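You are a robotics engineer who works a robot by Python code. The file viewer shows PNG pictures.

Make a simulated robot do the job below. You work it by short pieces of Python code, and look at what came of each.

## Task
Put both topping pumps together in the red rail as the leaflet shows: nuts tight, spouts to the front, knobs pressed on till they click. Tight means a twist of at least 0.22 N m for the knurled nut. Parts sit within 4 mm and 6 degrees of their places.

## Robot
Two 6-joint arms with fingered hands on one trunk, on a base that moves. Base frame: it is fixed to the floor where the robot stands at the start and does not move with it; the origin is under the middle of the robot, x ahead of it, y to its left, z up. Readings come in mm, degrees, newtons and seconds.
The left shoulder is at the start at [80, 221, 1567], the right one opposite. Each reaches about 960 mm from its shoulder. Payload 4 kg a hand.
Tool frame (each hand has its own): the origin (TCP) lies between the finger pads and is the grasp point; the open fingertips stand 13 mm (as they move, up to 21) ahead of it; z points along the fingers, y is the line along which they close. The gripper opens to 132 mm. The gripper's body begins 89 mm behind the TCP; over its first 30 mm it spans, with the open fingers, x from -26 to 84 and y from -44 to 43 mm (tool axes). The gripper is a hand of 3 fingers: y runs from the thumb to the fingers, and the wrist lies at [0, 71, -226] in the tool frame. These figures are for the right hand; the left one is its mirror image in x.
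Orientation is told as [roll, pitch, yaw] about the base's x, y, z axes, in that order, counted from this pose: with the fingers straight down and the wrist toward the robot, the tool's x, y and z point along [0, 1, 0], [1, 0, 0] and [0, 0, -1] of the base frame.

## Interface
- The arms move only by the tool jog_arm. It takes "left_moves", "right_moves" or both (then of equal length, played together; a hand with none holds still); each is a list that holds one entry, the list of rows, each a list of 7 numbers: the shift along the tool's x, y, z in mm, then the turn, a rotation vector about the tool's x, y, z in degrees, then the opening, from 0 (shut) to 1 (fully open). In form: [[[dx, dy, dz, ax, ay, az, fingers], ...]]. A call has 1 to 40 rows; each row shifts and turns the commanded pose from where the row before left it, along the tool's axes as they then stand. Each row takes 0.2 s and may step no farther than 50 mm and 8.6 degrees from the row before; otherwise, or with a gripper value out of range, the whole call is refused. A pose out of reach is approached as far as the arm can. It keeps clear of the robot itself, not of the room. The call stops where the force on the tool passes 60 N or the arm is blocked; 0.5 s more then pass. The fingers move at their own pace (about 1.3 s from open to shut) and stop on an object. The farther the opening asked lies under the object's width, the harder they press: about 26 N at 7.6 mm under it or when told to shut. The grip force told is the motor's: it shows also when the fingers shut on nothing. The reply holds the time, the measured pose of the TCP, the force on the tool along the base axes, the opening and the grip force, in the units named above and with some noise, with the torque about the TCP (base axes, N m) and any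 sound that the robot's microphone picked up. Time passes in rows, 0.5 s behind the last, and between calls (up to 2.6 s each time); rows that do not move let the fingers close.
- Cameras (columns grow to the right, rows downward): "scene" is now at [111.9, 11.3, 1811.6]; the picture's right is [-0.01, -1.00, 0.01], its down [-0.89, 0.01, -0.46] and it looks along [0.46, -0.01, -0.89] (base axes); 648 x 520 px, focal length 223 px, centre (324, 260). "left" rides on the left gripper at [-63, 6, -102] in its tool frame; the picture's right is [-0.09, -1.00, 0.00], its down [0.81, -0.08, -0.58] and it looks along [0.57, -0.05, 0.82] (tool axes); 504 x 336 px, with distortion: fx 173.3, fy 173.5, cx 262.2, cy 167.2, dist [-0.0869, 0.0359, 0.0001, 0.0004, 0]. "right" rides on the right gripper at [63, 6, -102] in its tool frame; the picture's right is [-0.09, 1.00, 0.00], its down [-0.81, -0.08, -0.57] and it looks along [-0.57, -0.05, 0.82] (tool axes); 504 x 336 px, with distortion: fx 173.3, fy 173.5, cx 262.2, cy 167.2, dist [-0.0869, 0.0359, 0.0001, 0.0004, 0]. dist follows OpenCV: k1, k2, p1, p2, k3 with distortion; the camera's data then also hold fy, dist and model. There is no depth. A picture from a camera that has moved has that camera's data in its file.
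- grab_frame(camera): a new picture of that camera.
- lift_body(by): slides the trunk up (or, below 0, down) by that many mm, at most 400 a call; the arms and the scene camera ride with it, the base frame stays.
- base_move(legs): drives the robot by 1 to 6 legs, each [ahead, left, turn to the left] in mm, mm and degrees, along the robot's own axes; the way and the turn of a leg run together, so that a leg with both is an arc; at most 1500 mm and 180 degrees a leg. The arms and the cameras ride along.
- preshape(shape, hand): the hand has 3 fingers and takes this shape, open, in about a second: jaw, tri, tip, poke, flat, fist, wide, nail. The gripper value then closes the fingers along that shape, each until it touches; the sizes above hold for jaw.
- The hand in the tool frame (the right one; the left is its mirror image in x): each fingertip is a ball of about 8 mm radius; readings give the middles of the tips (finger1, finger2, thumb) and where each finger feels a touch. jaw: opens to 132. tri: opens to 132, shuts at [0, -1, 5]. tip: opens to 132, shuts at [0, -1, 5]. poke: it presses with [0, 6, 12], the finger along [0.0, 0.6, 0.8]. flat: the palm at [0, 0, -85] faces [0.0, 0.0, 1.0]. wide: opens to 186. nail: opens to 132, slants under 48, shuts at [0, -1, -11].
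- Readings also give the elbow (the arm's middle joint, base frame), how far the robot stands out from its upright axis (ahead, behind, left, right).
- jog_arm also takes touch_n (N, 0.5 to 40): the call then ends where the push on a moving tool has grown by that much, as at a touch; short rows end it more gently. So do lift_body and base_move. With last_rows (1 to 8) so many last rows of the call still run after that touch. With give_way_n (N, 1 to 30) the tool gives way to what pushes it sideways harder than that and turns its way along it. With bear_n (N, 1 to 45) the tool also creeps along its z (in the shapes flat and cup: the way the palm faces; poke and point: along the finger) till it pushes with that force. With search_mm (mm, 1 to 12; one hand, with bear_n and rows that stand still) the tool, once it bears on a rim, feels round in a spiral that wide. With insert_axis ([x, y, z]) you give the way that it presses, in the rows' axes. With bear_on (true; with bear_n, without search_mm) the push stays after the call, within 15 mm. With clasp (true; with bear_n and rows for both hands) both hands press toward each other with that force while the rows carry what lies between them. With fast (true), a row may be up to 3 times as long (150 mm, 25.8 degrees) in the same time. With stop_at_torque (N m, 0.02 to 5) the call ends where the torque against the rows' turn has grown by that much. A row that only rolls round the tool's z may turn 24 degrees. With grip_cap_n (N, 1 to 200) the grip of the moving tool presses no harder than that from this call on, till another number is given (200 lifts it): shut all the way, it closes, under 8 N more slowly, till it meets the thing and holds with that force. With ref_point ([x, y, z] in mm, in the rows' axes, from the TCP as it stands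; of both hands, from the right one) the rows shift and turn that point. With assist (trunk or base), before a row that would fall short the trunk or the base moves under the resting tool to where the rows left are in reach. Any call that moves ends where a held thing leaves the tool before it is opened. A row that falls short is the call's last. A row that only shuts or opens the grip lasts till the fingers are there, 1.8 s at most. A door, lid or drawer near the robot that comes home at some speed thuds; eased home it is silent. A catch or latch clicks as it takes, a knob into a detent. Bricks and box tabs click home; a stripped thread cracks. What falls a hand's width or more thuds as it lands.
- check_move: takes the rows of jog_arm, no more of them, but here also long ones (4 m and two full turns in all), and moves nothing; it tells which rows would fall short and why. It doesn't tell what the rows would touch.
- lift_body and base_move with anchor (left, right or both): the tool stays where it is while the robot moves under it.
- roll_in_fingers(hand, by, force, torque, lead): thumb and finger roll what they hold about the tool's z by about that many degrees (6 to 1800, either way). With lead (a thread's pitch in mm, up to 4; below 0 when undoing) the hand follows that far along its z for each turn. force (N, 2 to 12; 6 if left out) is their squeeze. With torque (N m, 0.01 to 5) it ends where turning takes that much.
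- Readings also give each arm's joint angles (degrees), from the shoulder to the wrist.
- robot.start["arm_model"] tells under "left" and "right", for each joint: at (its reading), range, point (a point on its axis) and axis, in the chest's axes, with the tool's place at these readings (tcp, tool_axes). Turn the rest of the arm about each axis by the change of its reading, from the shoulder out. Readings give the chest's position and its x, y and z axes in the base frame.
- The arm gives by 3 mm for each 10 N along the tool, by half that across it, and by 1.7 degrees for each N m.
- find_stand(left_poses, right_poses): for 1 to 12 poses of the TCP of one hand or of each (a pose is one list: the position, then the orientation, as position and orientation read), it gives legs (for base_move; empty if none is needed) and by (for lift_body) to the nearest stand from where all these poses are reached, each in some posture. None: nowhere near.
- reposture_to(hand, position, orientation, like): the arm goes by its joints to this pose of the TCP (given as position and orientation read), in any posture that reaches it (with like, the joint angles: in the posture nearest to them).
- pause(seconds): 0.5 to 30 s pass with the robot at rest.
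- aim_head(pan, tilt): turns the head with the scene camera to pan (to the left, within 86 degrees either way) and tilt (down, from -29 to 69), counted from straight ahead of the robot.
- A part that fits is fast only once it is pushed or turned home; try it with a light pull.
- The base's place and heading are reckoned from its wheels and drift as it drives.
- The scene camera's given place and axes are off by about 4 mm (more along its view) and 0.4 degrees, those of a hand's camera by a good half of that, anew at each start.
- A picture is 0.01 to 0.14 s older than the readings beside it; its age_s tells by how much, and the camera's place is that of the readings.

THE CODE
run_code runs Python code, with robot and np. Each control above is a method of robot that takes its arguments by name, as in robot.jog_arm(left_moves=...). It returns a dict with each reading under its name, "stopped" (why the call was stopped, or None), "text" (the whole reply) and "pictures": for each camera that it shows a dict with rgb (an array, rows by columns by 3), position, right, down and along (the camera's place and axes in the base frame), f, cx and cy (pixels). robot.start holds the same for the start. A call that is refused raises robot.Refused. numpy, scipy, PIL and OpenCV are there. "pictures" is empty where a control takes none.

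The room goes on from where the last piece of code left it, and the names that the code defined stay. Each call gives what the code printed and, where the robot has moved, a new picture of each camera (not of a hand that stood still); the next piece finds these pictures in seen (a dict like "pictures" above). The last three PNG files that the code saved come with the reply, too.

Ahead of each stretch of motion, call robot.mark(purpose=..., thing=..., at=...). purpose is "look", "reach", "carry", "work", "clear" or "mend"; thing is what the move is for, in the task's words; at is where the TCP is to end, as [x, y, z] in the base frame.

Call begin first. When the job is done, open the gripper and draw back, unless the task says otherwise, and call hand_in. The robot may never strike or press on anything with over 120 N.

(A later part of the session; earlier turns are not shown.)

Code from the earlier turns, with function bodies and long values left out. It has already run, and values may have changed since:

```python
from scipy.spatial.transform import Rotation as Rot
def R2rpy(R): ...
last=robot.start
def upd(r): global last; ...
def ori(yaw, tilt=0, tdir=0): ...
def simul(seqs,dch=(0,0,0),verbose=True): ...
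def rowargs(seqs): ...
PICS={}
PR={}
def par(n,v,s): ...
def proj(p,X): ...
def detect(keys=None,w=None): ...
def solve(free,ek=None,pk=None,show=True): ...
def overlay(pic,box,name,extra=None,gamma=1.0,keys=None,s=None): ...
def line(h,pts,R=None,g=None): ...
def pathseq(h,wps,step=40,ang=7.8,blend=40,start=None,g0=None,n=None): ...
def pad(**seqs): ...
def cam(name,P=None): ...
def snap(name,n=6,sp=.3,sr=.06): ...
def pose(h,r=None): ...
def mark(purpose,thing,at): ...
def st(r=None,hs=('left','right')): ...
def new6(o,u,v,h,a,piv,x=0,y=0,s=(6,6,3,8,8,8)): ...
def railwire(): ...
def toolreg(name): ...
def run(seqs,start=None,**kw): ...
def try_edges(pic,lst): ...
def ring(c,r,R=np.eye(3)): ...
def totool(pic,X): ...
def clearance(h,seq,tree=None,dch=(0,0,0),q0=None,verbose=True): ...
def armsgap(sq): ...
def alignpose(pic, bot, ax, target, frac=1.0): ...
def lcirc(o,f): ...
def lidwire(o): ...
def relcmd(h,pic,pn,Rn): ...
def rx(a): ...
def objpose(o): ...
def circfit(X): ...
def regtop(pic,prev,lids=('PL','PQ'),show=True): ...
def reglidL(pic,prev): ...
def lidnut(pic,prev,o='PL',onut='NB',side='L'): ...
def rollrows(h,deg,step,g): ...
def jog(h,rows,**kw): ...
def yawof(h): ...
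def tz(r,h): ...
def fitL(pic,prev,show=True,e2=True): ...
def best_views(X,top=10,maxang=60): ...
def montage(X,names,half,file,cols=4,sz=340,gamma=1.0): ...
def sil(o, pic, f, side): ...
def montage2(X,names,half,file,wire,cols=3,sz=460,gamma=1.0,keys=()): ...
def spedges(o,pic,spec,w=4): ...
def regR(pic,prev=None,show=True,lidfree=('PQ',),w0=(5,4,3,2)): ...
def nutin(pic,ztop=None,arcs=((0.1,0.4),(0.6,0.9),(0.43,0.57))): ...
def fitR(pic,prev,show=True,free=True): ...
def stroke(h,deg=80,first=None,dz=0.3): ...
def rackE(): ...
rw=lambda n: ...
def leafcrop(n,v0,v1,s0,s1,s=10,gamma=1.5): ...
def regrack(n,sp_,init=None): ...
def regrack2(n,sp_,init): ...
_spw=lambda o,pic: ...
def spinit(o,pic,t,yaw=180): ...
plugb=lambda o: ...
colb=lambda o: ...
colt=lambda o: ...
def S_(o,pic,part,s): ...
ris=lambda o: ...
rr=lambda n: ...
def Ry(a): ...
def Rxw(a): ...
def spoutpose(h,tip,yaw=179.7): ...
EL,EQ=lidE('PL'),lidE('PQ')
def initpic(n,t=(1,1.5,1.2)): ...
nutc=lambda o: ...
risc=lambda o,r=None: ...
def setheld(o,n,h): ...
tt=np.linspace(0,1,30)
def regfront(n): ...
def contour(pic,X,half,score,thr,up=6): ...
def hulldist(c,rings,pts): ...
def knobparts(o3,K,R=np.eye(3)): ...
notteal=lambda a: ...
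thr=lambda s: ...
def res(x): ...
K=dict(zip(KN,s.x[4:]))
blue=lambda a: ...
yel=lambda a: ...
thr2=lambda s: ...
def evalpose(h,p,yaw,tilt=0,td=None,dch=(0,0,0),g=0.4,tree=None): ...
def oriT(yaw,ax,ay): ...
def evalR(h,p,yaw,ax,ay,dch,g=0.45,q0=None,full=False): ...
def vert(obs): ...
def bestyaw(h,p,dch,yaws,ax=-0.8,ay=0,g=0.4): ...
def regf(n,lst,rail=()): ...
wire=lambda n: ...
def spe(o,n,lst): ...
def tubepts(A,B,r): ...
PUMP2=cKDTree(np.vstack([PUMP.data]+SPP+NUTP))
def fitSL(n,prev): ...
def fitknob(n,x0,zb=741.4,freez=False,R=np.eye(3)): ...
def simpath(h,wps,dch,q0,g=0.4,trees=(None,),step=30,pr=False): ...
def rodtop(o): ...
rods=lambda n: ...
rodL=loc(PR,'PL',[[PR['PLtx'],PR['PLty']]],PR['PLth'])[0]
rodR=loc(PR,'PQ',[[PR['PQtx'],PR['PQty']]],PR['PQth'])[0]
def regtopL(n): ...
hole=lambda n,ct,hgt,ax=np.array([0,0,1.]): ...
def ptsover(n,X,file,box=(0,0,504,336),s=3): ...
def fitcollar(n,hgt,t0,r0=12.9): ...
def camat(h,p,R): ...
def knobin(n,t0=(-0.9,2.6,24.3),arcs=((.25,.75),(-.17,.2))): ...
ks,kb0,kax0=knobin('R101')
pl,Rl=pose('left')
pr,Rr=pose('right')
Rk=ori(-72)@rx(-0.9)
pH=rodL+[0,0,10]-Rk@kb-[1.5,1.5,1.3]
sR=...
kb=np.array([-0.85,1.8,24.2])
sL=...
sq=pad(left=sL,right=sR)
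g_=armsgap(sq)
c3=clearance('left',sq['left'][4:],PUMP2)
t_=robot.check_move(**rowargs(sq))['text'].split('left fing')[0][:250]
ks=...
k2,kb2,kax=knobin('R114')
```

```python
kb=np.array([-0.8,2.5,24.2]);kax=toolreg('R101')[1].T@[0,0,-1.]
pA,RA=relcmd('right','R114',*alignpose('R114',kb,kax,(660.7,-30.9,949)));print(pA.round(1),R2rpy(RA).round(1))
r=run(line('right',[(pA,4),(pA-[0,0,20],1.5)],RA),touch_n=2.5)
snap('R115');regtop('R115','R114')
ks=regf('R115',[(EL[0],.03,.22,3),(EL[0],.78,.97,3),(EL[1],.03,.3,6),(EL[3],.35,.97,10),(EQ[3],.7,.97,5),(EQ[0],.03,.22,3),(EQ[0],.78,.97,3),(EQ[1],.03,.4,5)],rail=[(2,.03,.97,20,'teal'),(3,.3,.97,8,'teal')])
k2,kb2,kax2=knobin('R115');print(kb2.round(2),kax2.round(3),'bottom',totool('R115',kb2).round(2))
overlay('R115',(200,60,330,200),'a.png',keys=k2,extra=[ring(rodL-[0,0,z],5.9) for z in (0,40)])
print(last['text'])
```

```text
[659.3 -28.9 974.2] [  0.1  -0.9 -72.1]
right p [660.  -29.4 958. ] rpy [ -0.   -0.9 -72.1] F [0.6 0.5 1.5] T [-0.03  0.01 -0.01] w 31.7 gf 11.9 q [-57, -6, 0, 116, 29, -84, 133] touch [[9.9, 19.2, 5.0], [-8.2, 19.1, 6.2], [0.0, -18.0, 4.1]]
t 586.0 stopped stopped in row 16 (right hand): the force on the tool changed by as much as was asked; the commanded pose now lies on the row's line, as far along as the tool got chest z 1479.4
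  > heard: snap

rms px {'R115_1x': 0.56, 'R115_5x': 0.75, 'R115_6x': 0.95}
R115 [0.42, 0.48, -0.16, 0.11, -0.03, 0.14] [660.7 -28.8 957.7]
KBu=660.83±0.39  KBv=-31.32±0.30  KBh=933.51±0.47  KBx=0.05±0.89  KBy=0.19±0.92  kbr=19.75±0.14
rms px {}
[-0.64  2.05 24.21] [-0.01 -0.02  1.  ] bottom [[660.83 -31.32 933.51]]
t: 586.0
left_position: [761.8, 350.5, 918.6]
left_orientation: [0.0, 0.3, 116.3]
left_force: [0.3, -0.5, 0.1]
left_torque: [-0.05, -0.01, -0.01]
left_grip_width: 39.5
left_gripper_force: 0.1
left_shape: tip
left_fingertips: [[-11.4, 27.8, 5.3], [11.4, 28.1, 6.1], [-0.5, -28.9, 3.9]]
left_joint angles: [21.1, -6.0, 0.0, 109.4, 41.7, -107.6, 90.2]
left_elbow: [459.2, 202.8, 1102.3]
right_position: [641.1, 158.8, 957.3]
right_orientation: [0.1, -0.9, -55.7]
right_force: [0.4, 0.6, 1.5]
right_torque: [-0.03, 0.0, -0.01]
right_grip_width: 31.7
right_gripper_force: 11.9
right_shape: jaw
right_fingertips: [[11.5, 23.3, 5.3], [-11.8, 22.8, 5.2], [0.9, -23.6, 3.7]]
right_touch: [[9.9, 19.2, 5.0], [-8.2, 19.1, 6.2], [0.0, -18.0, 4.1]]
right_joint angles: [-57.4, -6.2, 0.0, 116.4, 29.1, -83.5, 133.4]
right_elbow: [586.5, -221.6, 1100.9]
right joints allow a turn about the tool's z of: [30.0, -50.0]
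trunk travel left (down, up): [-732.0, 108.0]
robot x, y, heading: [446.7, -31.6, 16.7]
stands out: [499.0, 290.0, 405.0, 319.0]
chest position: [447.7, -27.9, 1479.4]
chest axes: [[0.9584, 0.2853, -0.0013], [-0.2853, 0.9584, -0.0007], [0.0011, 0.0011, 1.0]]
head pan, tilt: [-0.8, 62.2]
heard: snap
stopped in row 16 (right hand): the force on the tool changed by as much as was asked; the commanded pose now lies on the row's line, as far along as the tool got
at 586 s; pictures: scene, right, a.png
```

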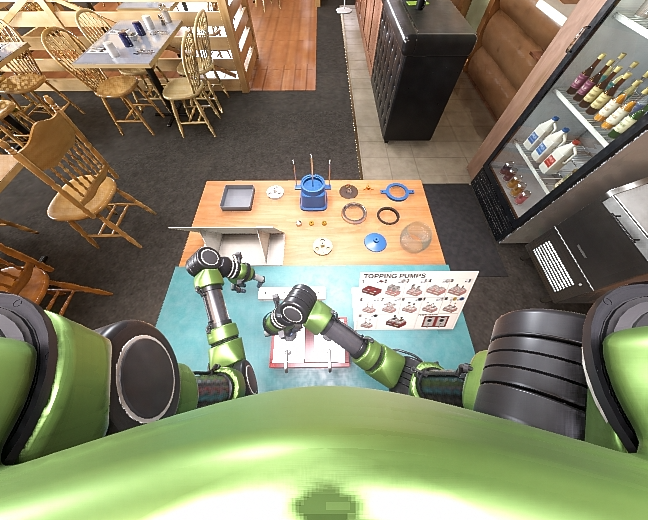

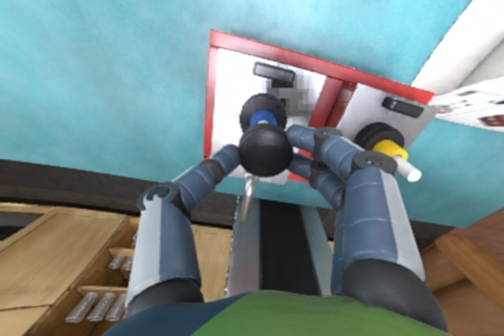

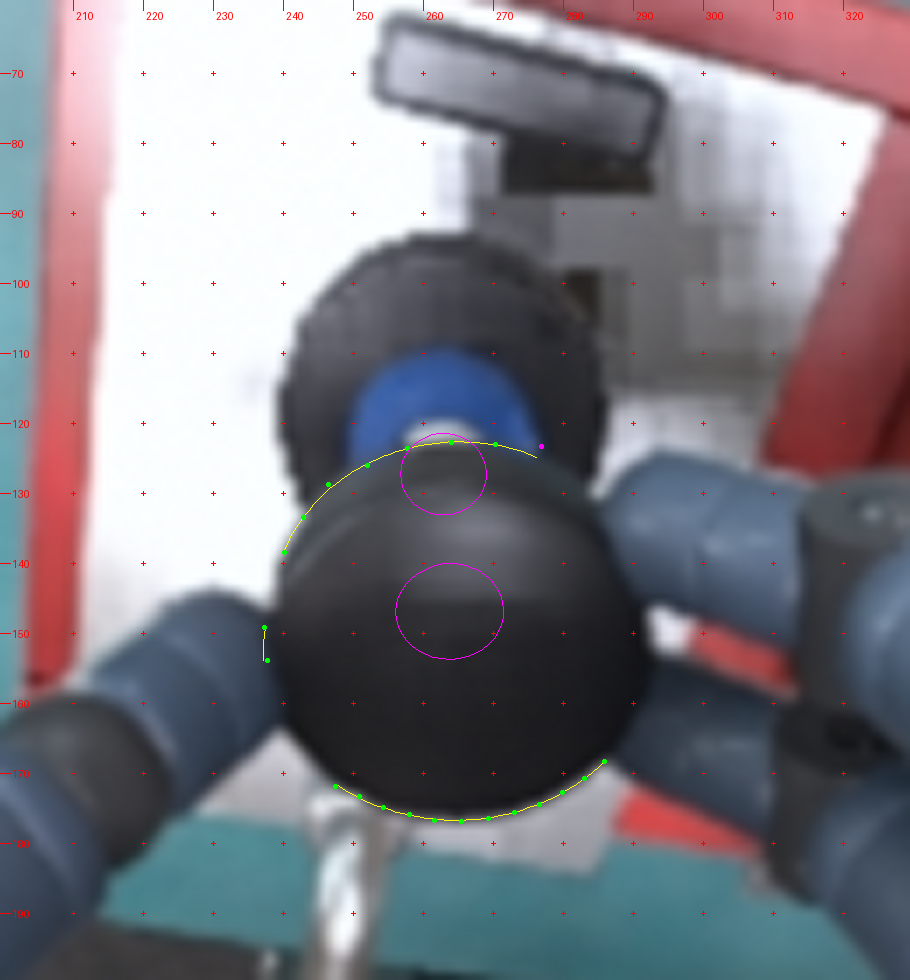

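```python
import inspect
st()
snap('R116');snap('S116')
from PIL import Image
Image.fromarray(PICS['R116']['rgb']).resize((1260,840),Image.BICUBIC).save('a.png')
Image.fromarray(PICS['S116']['rgb']).resize((1296,1040),Image.BICUBIC).save('b.png')
print(K, kb, kax)
print(last['text'])
```

```text
left p [828.5 120.6 919.3] rpy [ 0.2  0.3 99.7] F [ 0.1 -0.6  0.1] T [-0.05  0.   -0.01] w 39.5 gf 0.1 q [21, -6, 0, 109, 42, -108, 90] touch None
right p [660.  -29.4 958. ] rpy [ -0.   -0.9 -72.1] F [0.6 0.5 1.5] T [-0.03  0.01 -0.01] w 31.7 gf 11.9 q [-57, -6, 0, 116, 29, -84, 133] touch [[9.9, 19.2, 5.0], [-8.2, 19.1, 6.2], [0.0, -18.0, 4.1]]
t 586.0 stopped stopped in row 16 (right hand): the force on the tool changed by as much as was asked; the commanded pose now lies on the row's line, as far along as the tool got chest z 1479.4
  > heard: snap
{'rs': 12.3, 'hs': 13.5, 'rh': 19.9, 'h2': 23.5, 'h3': 29.5} [-0.8  2.5 24.2] [-0.   -0.02  1.  ]
t: 586.0
left_position: [761.8, 350.5, 918.6]
left_orientation: [0.0, 0.3, 116.3]
left_force: [0.3, -0.5, 0.1]
left_torque: [-0.05, -0.01, -0.01]
left_grip_width: 39.5
left_gripper_force: 0.1
left_shape: tip
left_fingertips: [[-11.4, 27.8, 5.3], [11.4, 28.1, 6.1], [-0.5, -28.9, 3.9]]
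left_joint angles: [21.1, -6.0, 0.0, 109.4, 41.7, -107.6, 90.2]
left_elbow: [459.2, 202.8, 1102.3]
right_position: [641.1, 158.8, 957.3]
right_orientation: [0.1, -0.9, -55.7]
right_force: [0.4, 0.6, 1.5]
right_torque: [-0.03, 0.0, -0.01]
right_grip_width: 31.7
right_gripper_force: 11.9
right_shape: jaw
right_fingertips: [[11.5, 23.3, 5.3], [-11.8, 22.8, 5.2], [0.9, -23.6, 3.7]]
right_touch: [[9.9, 19.2, 5.0], [-8.2, 19.1, 6.2], [0.0, -18.0, 4.1]]
right_joint angles: [-57.4, -6.2, 0.0, 116.4, 29.1, -83.5, 133.4]
right_elbow: [586.5, -221.6, 1100.9]
right joints allow a turn about the tool's z of: [30.0, -50.0]
trunk travel left (down, up): [-732.0, 108.0]
robot x, y, heading: [446.7, -31.6, 16.7]
stands out: [499.0, 290.0, 405.0, 319.0]
chest position: [447.7, -27.9, 1479.4]
chest axes: [[0.9584, 0.2853, -0.0013], [-0.2853, 0.9584, -0.0007], [0.0011, 0.0011, 1.0]]
head pan, tilt: [-0.8, 62.2]
heard: snap
stopped in row 16 (right hand): the force on the tool changed by as much as was asked; the commanded pose now lies on the row's line, as far along as the tool got
at 586 s; pictures: a.png, b.png
```

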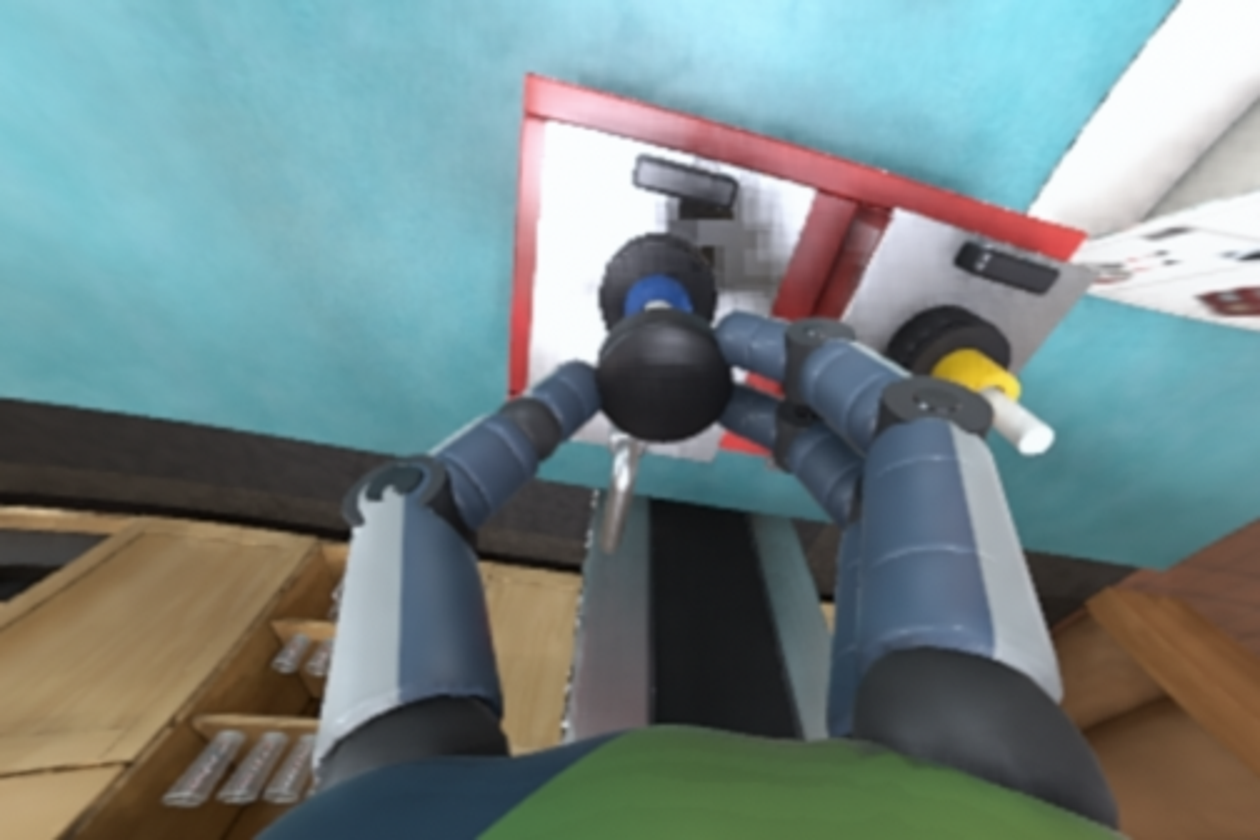

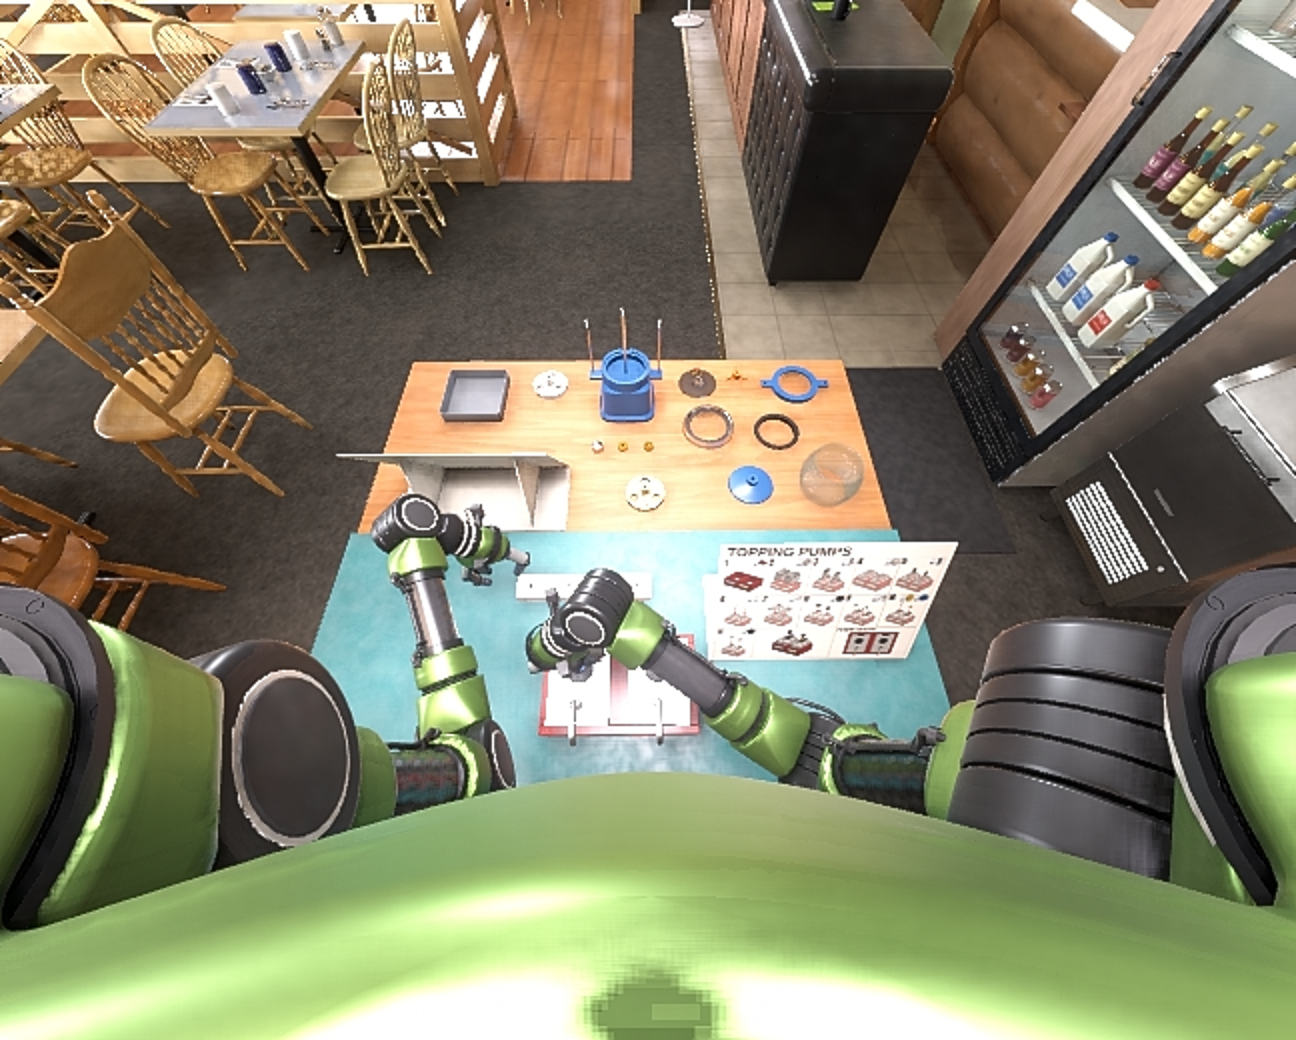

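```python
p,R=pose('right')
mark('work','left knob: light pull to try it',p+[0,0,3])
sq=line('right',[(p+[0,0,6],0.5)],R,0.0)
r=run(sq,touch_n=2.5)
r=upd(robot.pause(0.5)); st(r,('right',))
```

```text
right p [659.5 -31.1 964. ] rpy [  0.   -0.9 -72.1] F [ 0.3  0.3 -1.4] T [-0.03 -0.    0.01] w 31.7 gf 12.8 q [-57, -6, 0, 117, 29, -84, 134] touch [[10.7, 18.0, 5.3], [-8.1, 19.0, 5.8], [0.0, -17.6, 3.6]]
t 588.8 stopped None chest z 1479.5
Traceback (most recent call last):
  File "code280", line 6, in <module>
    r=upd(robot.pause(0.5)); st(r,('right',))
          ~~~~~~~~~~~^^^^^
TypeError: Robot.__getattr__.<locals>.call() takes 0 positional arguments but 1 was given
at 589 s; pictures: scene, right
```

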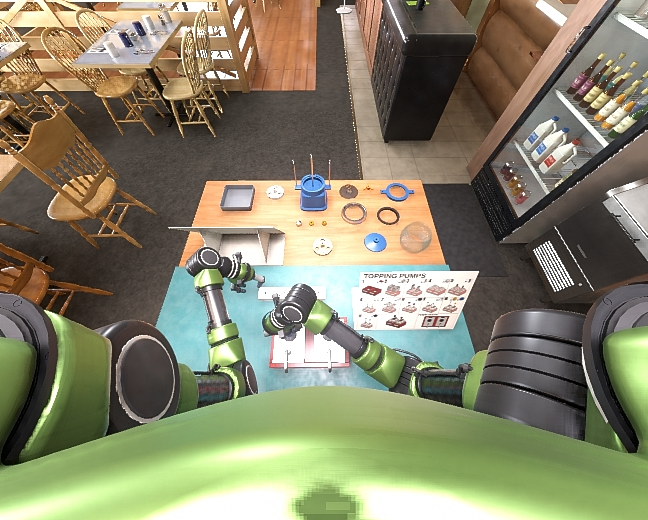

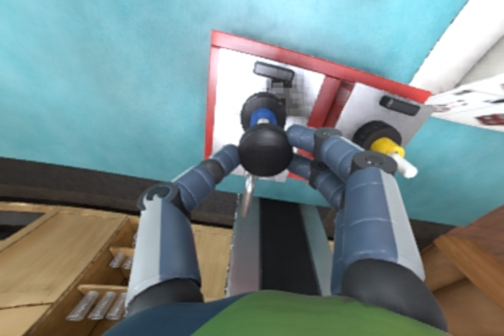

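```python
snap('R117')
a=PICS['R116']['rgb'];b=PICS['R117']['rgb']
import cv2
box=(190,10,440,230)
def cz(x): return cv2.resize(x[box[1]:box[3],box[0]:box[2]],None,fx=3.6,fy=3.6,interpolation=cv2.INTER_CUBIC)
Image.fromarray(np.hstack([cz(a),cz(b)])).save('a.png')
st()
```

```text
left p [828.3 120.5 919.5] rpy [ 0.1  0.3 99.7] F [ 1.  -0.2  0.8] T [-0.01 -0.02  0.02] w 39.5 gf 0.0 q [21, -6, 0, 110, 42, -108, 90] touch None
right p [659.5 -31.1 964. ] rpy [  0.   -0.9 -72.1] F [ 0.3  0.3 -1.4] T [-0.03 -0.    0.01] w 31.7 gf 12.8 q [-57, -6, 0, 117, 29, -84, 134] touch [[10.7, 18.0, 5.3], [-8.1, 19.0, 5.8], [0.0, -17.6, 3.6]]
t 588.8 stopped None chest z 1479.5
at 589 s; pictures: a.png
```

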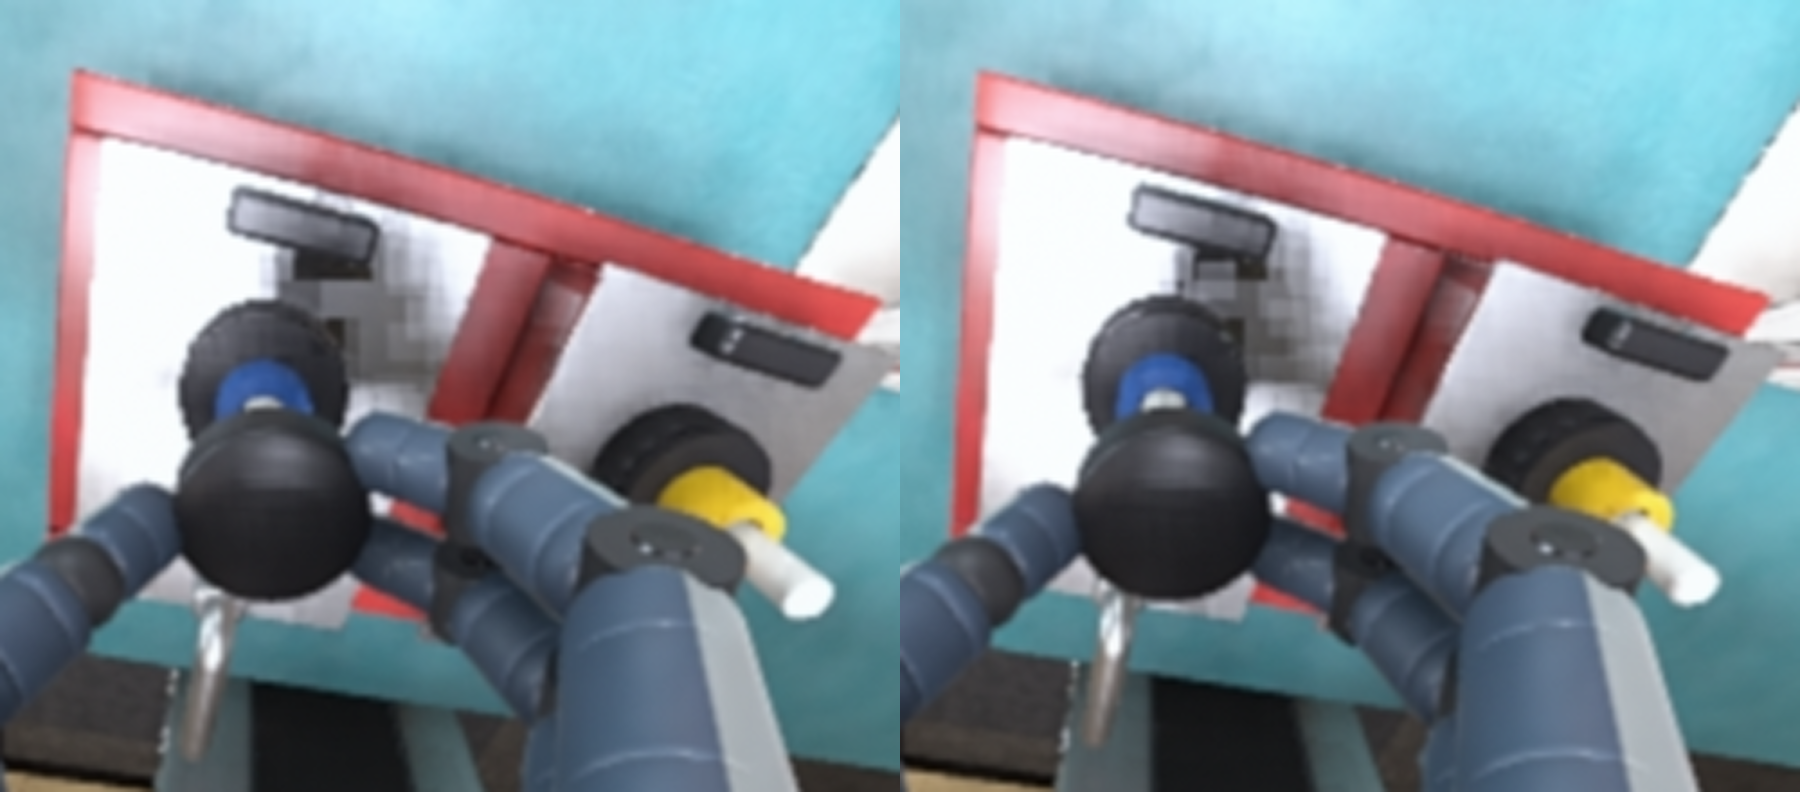

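```python
r=upd(robot.pause(seconds=1.0)); st(r)
```

```text
left p [828.4 120.6 919.6] rpy [ 0.1  0.3 99.7] F [-0.2 -0.1  0.2] T [-0.01  0.01 -0.01] w 39.5 gf 0.1 q [21, -6, 0, 110, 42, -108, 90] touch None
right p [659.5 -31.  964.1] rpy [  0.   -0.9 -72.1] F [-0.2 -0.1 -0.4] T [-0.01  0.06 -0.02] w 31.7 gf 11.6 q [-57, -6, 0, 117, 29, -84, 134] touch [[9.7, 18.8, 4.7], [-7.5, 18.8, 6.0], [0.2, -18.1, 4.1]]
t 589.8 stopped None chest z 1479.5
at 590 s; pictures: scene
```

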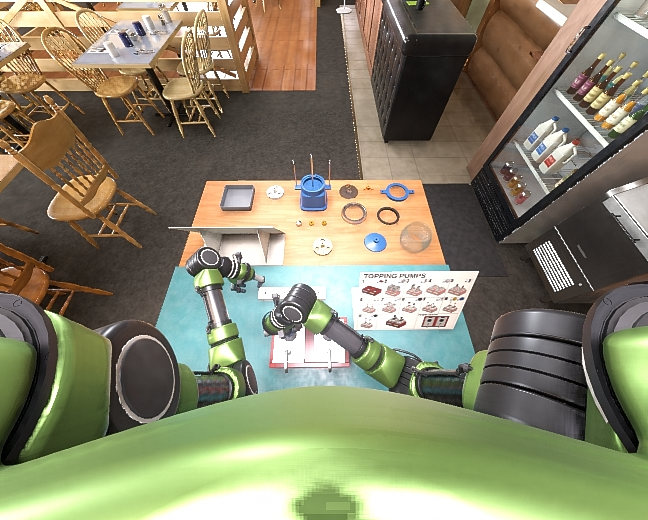

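```python
rows=[[0,0,-0.5,0,0,0,0.0]]*10
r=jog('right',rows,touch_n=2.0); st(r,('right',))
r=upd(robot.pause(seconds=0.6)); st(r,('right',))
snap('R118')
b=PICS['R118']['rgb']
Image.fromarray(np.hstack([cz(PICS['R117']['rgb']),cz(b)])).save('a.png')
```

```text
right p [659.2 -28.7 968.7] rpy [  0.1  -0.8 -72.1] F [ 1.  0. -1.] T [-0.03 -0.01 -0.01] w 31.7 gf 12.7 q [-58, -6, 0, 118, 29, -85, 134] touch [[9.9, 18.7, 5.5], [-8.2, 18.1, 6.1], [-0.6, -17.2, 3.5]]
t 592.1 stopped None chest z 1479.5
right p [658.6 -30.4 968.5] rpy [  0.   -0.9 -72.2] F [ 0.2 -0.2 -0.4] T [-0.05 -0.02  0.02] w 31.7 gf 11.8 q [-58, -6, 0, 118, 29, -85, 134] touch [[9.8, 18.6, 4.7], [-7.4, 18.8, 5.3], [-0.1, -18.1, 4.1]]
t 592.7 stopped None chest z 1479.5
at 593 s; pictures: scene, right, a.png
```

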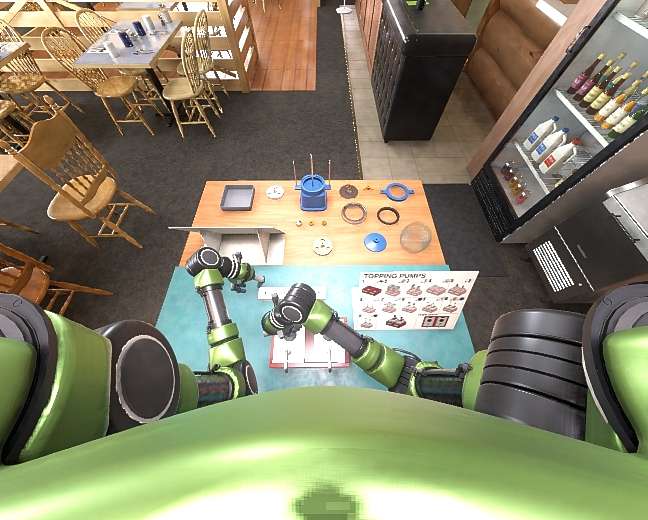

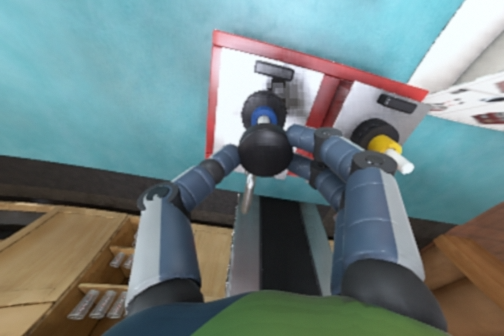

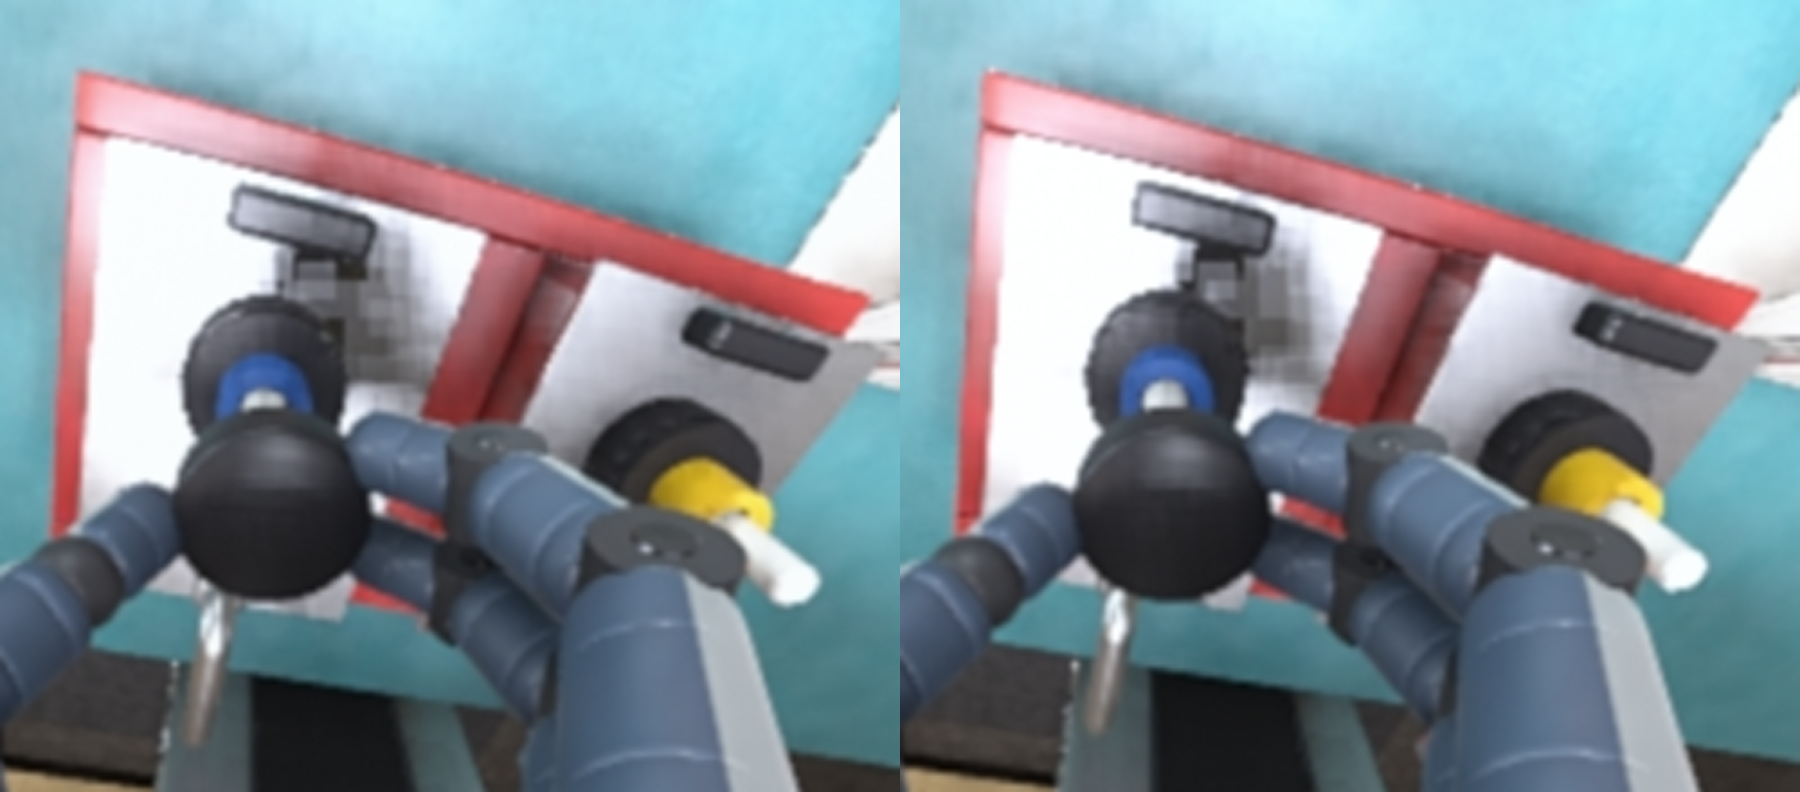

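```python
snap('L118',n=10)
Image.fromarray(PICS['L118']['rgb']).resize((1260,840),Image.BICUBIC).save('a.png')
print(proj(cam('L118'),np.array([[660,-30,945],[660,-174,945]])))
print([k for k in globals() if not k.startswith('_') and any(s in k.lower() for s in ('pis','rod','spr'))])
print({k:round(v,1) for k,v in PR.items() if not any(ch.isdigit() for ch in k[1:4]) })
```

```text
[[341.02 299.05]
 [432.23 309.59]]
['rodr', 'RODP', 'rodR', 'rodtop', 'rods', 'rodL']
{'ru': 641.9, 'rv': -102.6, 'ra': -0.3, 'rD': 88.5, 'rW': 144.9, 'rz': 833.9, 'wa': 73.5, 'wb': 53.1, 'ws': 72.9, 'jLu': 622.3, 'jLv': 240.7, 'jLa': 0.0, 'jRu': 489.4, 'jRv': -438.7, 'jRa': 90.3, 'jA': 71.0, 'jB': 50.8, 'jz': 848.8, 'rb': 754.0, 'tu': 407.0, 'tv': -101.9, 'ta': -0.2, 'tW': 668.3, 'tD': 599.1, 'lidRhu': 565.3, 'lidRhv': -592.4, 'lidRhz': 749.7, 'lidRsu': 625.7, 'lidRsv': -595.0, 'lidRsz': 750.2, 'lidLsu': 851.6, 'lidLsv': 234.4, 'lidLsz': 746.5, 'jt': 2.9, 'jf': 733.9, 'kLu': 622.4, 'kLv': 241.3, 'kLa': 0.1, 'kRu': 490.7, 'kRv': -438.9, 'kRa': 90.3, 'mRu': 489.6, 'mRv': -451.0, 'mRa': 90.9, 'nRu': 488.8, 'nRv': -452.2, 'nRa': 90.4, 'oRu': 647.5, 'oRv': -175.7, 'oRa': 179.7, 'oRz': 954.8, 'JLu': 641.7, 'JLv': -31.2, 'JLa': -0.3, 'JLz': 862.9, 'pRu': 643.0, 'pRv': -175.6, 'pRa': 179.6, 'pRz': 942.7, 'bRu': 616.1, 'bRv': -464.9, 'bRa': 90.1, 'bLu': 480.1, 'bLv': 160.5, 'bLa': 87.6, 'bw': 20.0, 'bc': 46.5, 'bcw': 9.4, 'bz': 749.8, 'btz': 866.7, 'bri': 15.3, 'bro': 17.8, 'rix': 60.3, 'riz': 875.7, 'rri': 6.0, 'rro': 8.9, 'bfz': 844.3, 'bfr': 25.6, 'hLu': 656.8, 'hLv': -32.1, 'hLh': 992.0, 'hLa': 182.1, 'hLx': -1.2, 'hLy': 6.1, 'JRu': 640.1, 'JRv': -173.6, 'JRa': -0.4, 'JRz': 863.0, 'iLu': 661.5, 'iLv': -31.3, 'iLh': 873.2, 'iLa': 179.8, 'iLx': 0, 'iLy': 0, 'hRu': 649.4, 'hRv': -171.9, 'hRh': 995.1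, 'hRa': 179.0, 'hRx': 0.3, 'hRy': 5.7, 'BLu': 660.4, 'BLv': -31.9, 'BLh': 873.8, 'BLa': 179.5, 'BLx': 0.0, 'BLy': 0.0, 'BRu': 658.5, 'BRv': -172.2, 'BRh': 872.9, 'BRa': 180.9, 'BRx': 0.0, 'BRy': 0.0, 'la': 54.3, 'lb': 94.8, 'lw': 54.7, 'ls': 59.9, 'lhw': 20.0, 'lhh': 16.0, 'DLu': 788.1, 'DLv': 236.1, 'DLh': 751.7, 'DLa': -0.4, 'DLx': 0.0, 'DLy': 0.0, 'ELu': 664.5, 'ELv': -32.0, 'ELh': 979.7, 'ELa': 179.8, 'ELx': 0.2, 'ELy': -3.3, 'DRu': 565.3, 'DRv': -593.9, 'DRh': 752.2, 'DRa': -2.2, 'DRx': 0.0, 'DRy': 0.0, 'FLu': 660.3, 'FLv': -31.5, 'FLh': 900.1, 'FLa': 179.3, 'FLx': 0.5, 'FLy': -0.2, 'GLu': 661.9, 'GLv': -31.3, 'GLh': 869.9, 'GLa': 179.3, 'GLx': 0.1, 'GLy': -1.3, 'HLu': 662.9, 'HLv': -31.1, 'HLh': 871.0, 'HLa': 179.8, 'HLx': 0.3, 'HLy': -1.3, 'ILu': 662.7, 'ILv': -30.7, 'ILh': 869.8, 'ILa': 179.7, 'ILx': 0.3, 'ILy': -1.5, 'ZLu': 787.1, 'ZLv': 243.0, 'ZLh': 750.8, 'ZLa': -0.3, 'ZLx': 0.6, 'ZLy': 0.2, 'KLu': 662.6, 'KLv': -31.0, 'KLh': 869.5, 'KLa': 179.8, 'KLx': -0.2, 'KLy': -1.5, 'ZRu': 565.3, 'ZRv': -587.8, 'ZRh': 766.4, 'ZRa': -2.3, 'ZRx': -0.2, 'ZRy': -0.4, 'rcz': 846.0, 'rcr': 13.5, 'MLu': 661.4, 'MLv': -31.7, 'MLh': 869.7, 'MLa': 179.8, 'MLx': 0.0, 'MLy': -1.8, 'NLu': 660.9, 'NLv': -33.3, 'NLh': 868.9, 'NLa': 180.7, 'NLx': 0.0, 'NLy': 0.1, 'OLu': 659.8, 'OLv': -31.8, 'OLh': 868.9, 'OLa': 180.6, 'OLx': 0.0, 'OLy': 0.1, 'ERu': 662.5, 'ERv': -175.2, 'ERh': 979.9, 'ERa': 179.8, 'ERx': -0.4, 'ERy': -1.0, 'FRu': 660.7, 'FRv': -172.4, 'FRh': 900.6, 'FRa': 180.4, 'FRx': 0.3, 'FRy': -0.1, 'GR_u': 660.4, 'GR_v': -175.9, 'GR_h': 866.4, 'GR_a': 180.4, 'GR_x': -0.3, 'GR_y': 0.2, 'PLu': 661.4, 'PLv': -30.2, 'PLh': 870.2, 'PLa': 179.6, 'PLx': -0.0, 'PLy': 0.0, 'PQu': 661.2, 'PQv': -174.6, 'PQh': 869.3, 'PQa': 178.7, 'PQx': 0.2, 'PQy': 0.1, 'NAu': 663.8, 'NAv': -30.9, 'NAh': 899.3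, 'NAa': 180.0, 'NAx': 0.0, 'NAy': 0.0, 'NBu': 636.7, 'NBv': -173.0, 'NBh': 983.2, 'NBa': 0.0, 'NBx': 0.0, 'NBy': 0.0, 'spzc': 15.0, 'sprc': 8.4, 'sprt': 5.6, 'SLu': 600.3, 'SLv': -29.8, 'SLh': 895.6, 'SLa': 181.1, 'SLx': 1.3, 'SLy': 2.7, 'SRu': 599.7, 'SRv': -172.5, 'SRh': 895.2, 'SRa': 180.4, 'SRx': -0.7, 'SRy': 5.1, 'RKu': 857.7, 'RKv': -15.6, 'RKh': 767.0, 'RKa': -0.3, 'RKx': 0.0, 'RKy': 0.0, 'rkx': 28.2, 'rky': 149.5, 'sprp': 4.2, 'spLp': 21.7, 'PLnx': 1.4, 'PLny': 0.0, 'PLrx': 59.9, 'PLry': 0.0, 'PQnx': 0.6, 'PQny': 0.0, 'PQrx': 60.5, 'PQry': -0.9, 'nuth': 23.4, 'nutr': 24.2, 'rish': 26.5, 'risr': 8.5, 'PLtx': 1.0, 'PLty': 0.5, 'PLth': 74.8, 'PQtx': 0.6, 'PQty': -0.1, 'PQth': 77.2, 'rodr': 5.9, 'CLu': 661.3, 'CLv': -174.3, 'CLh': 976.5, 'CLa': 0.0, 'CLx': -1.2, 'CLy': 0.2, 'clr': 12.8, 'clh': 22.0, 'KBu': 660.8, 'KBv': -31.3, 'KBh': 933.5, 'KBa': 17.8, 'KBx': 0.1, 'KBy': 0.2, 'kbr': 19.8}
at 593 s; pictures: a.png
```

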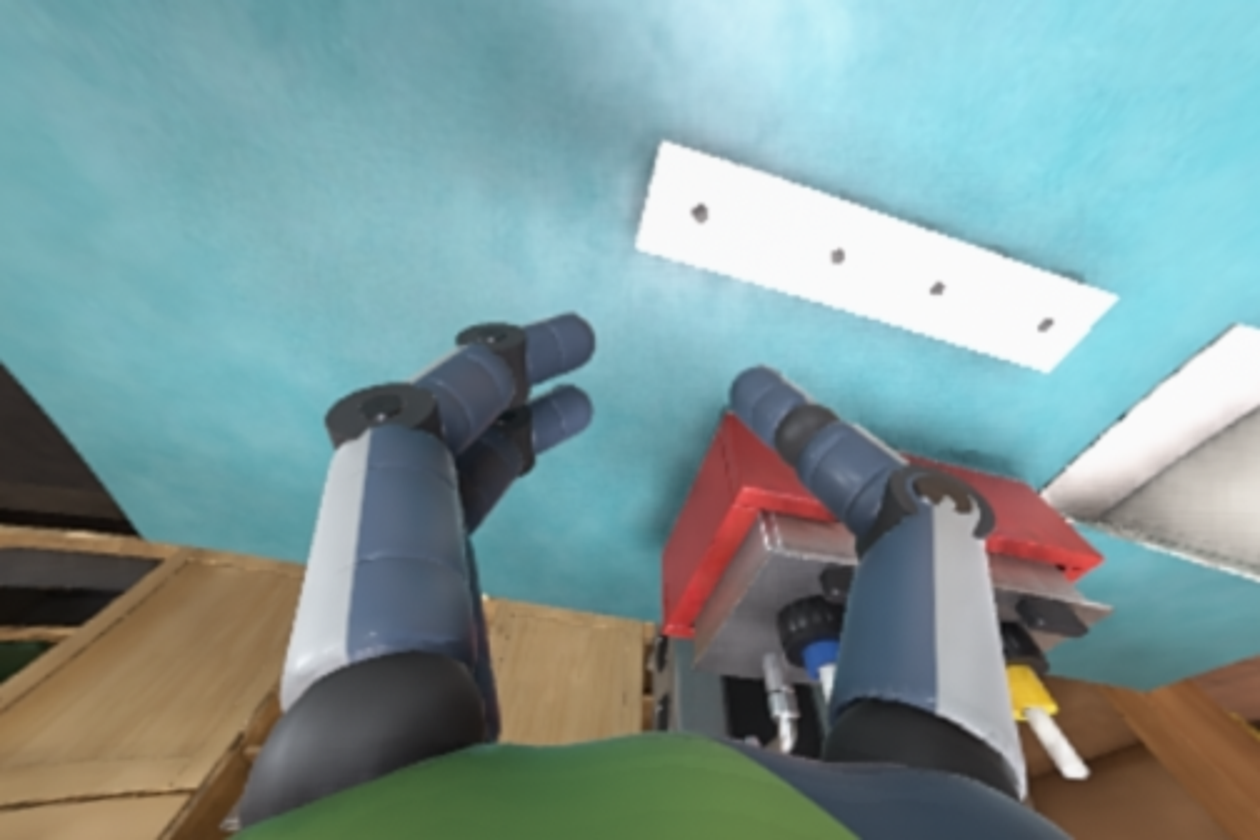

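```python
r=upd(robot.pause(seconds=4.0)); print(r['text'])
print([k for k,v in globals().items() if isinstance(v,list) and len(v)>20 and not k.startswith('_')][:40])
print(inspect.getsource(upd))
```

```text
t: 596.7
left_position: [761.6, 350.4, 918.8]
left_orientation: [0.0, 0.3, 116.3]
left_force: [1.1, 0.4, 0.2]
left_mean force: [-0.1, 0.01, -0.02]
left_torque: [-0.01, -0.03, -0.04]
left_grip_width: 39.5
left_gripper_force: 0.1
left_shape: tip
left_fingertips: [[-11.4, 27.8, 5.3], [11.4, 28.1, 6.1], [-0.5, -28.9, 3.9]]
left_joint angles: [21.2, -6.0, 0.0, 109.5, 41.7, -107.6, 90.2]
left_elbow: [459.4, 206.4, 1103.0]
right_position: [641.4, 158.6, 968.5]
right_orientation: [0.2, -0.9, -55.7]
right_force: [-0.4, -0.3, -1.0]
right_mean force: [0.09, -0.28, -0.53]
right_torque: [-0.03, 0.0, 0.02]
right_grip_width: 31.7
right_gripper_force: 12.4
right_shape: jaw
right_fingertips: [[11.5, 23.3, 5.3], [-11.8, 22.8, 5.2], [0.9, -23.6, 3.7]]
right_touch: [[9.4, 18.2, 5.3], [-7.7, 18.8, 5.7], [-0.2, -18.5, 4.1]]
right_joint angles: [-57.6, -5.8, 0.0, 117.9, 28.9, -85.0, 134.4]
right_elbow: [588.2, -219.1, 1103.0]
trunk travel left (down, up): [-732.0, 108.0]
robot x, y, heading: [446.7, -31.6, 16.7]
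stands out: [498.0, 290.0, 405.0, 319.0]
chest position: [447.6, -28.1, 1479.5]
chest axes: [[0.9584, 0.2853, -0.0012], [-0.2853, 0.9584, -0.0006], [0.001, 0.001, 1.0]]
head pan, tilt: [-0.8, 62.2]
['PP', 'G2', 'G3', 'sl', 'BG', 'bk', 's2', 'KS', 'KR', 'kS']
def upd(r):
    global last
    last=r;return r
at 597 s; pictures: scene
```

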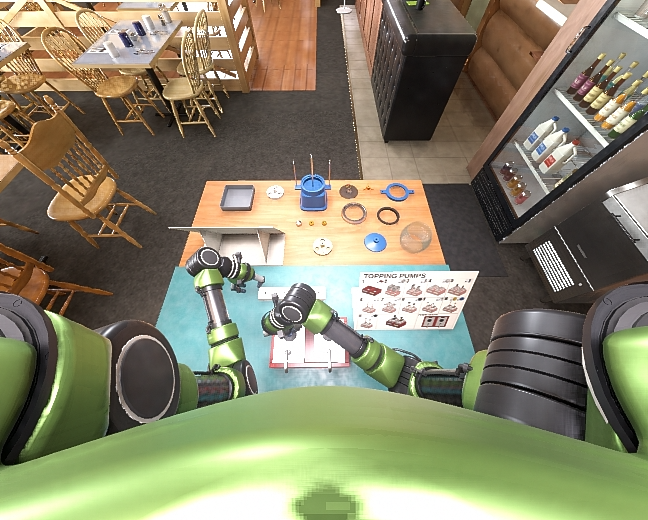

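```python
p,R=pose('right')
mark('work','left knob: press home',[p[0],p[1],948])
rows=[[0,0,2.5,0,0,0,0.0]]*3+[[0,0,1.5,0,0,0,0.0]]*12
r=jog('right',rows,touch_n=8.0); st(r,('right',))
snap('R119')
```

```text
right p [659.1 -31.  957. ] rpy [ -0.   -0.7 -72.1] F [0.2 0.2 0.7] T [-0.01 -0.01  0.04] w 32.5 gf 12.7 q [-57, -6, 0, 116, 29, -83, 133] touch [[10.3, 17.1, 4.9], [-8.3, 18.1, 5.3], [-0.1, -18.3, 3.5]]
t 599.1 stopped stopped in row 10 (right hand): the force on the tool changed by as much as was asked; the commanded pose now lies on the row's line, as far along as the tool got chest z 1479.4
at 599 s; pictures: scene, right
```

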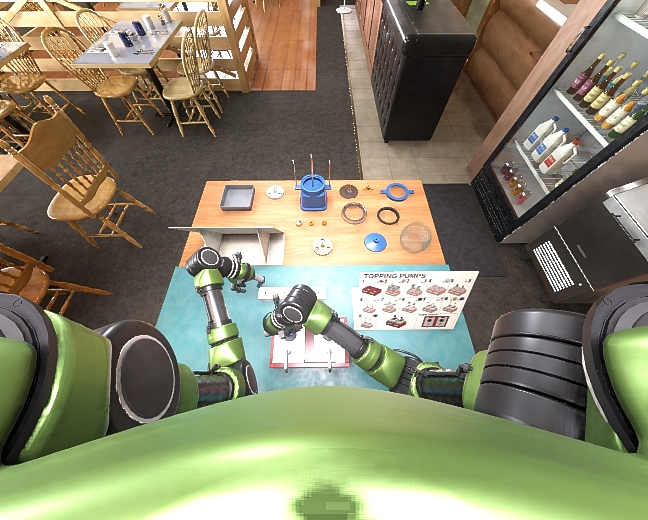

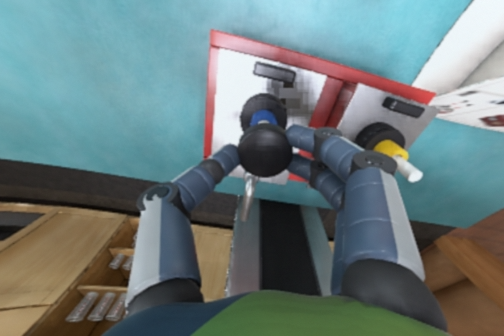

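```python
initpic('R119')
ks=regf('R119',[(EL[0],.05,.95,14),(EL[3],.05,.9,14),(EL[1],.05,.4,6),(EQ[0],.05,.9,10),(EQ[3],.05,.4,6)],rail=[(2,.03,.97,20,'teal')])
k2,b_,a_=knobin('R119');print(b_.round(1),a_.round(3),[round(PR['KB'+c],1) for c in 'uvhxy'])
overlay('R119',(190,10,440,230),'a.png',gamma=0.7)
print(PUMP2 if not hasattr(PUMP2,'data') else PUMP2.data.shape)
```

```text
rms px {'R119_4x': 0.79, 'R119_5x': 0.53}
R119 [0.74, 2.27, 2.04, 0.22, -0.05, 0.15] [660.3 -28.5 958.8]
KBu=660.40±0.39  KBv=-30.80±0.30  KBh=934.66±0.47  KBx=-0.09±0.90  KBy=0.09±0.92  kbr=19.80±0.14
rms px {'R119_8x': 0.63}
[-0.6  1.9 24.2] [-0.01 -0.01  1.  ] [660.4, -30.8, 934.7, -0.1, 0.1]
(8752, 3)
at 599 s; pictures: a.png
```

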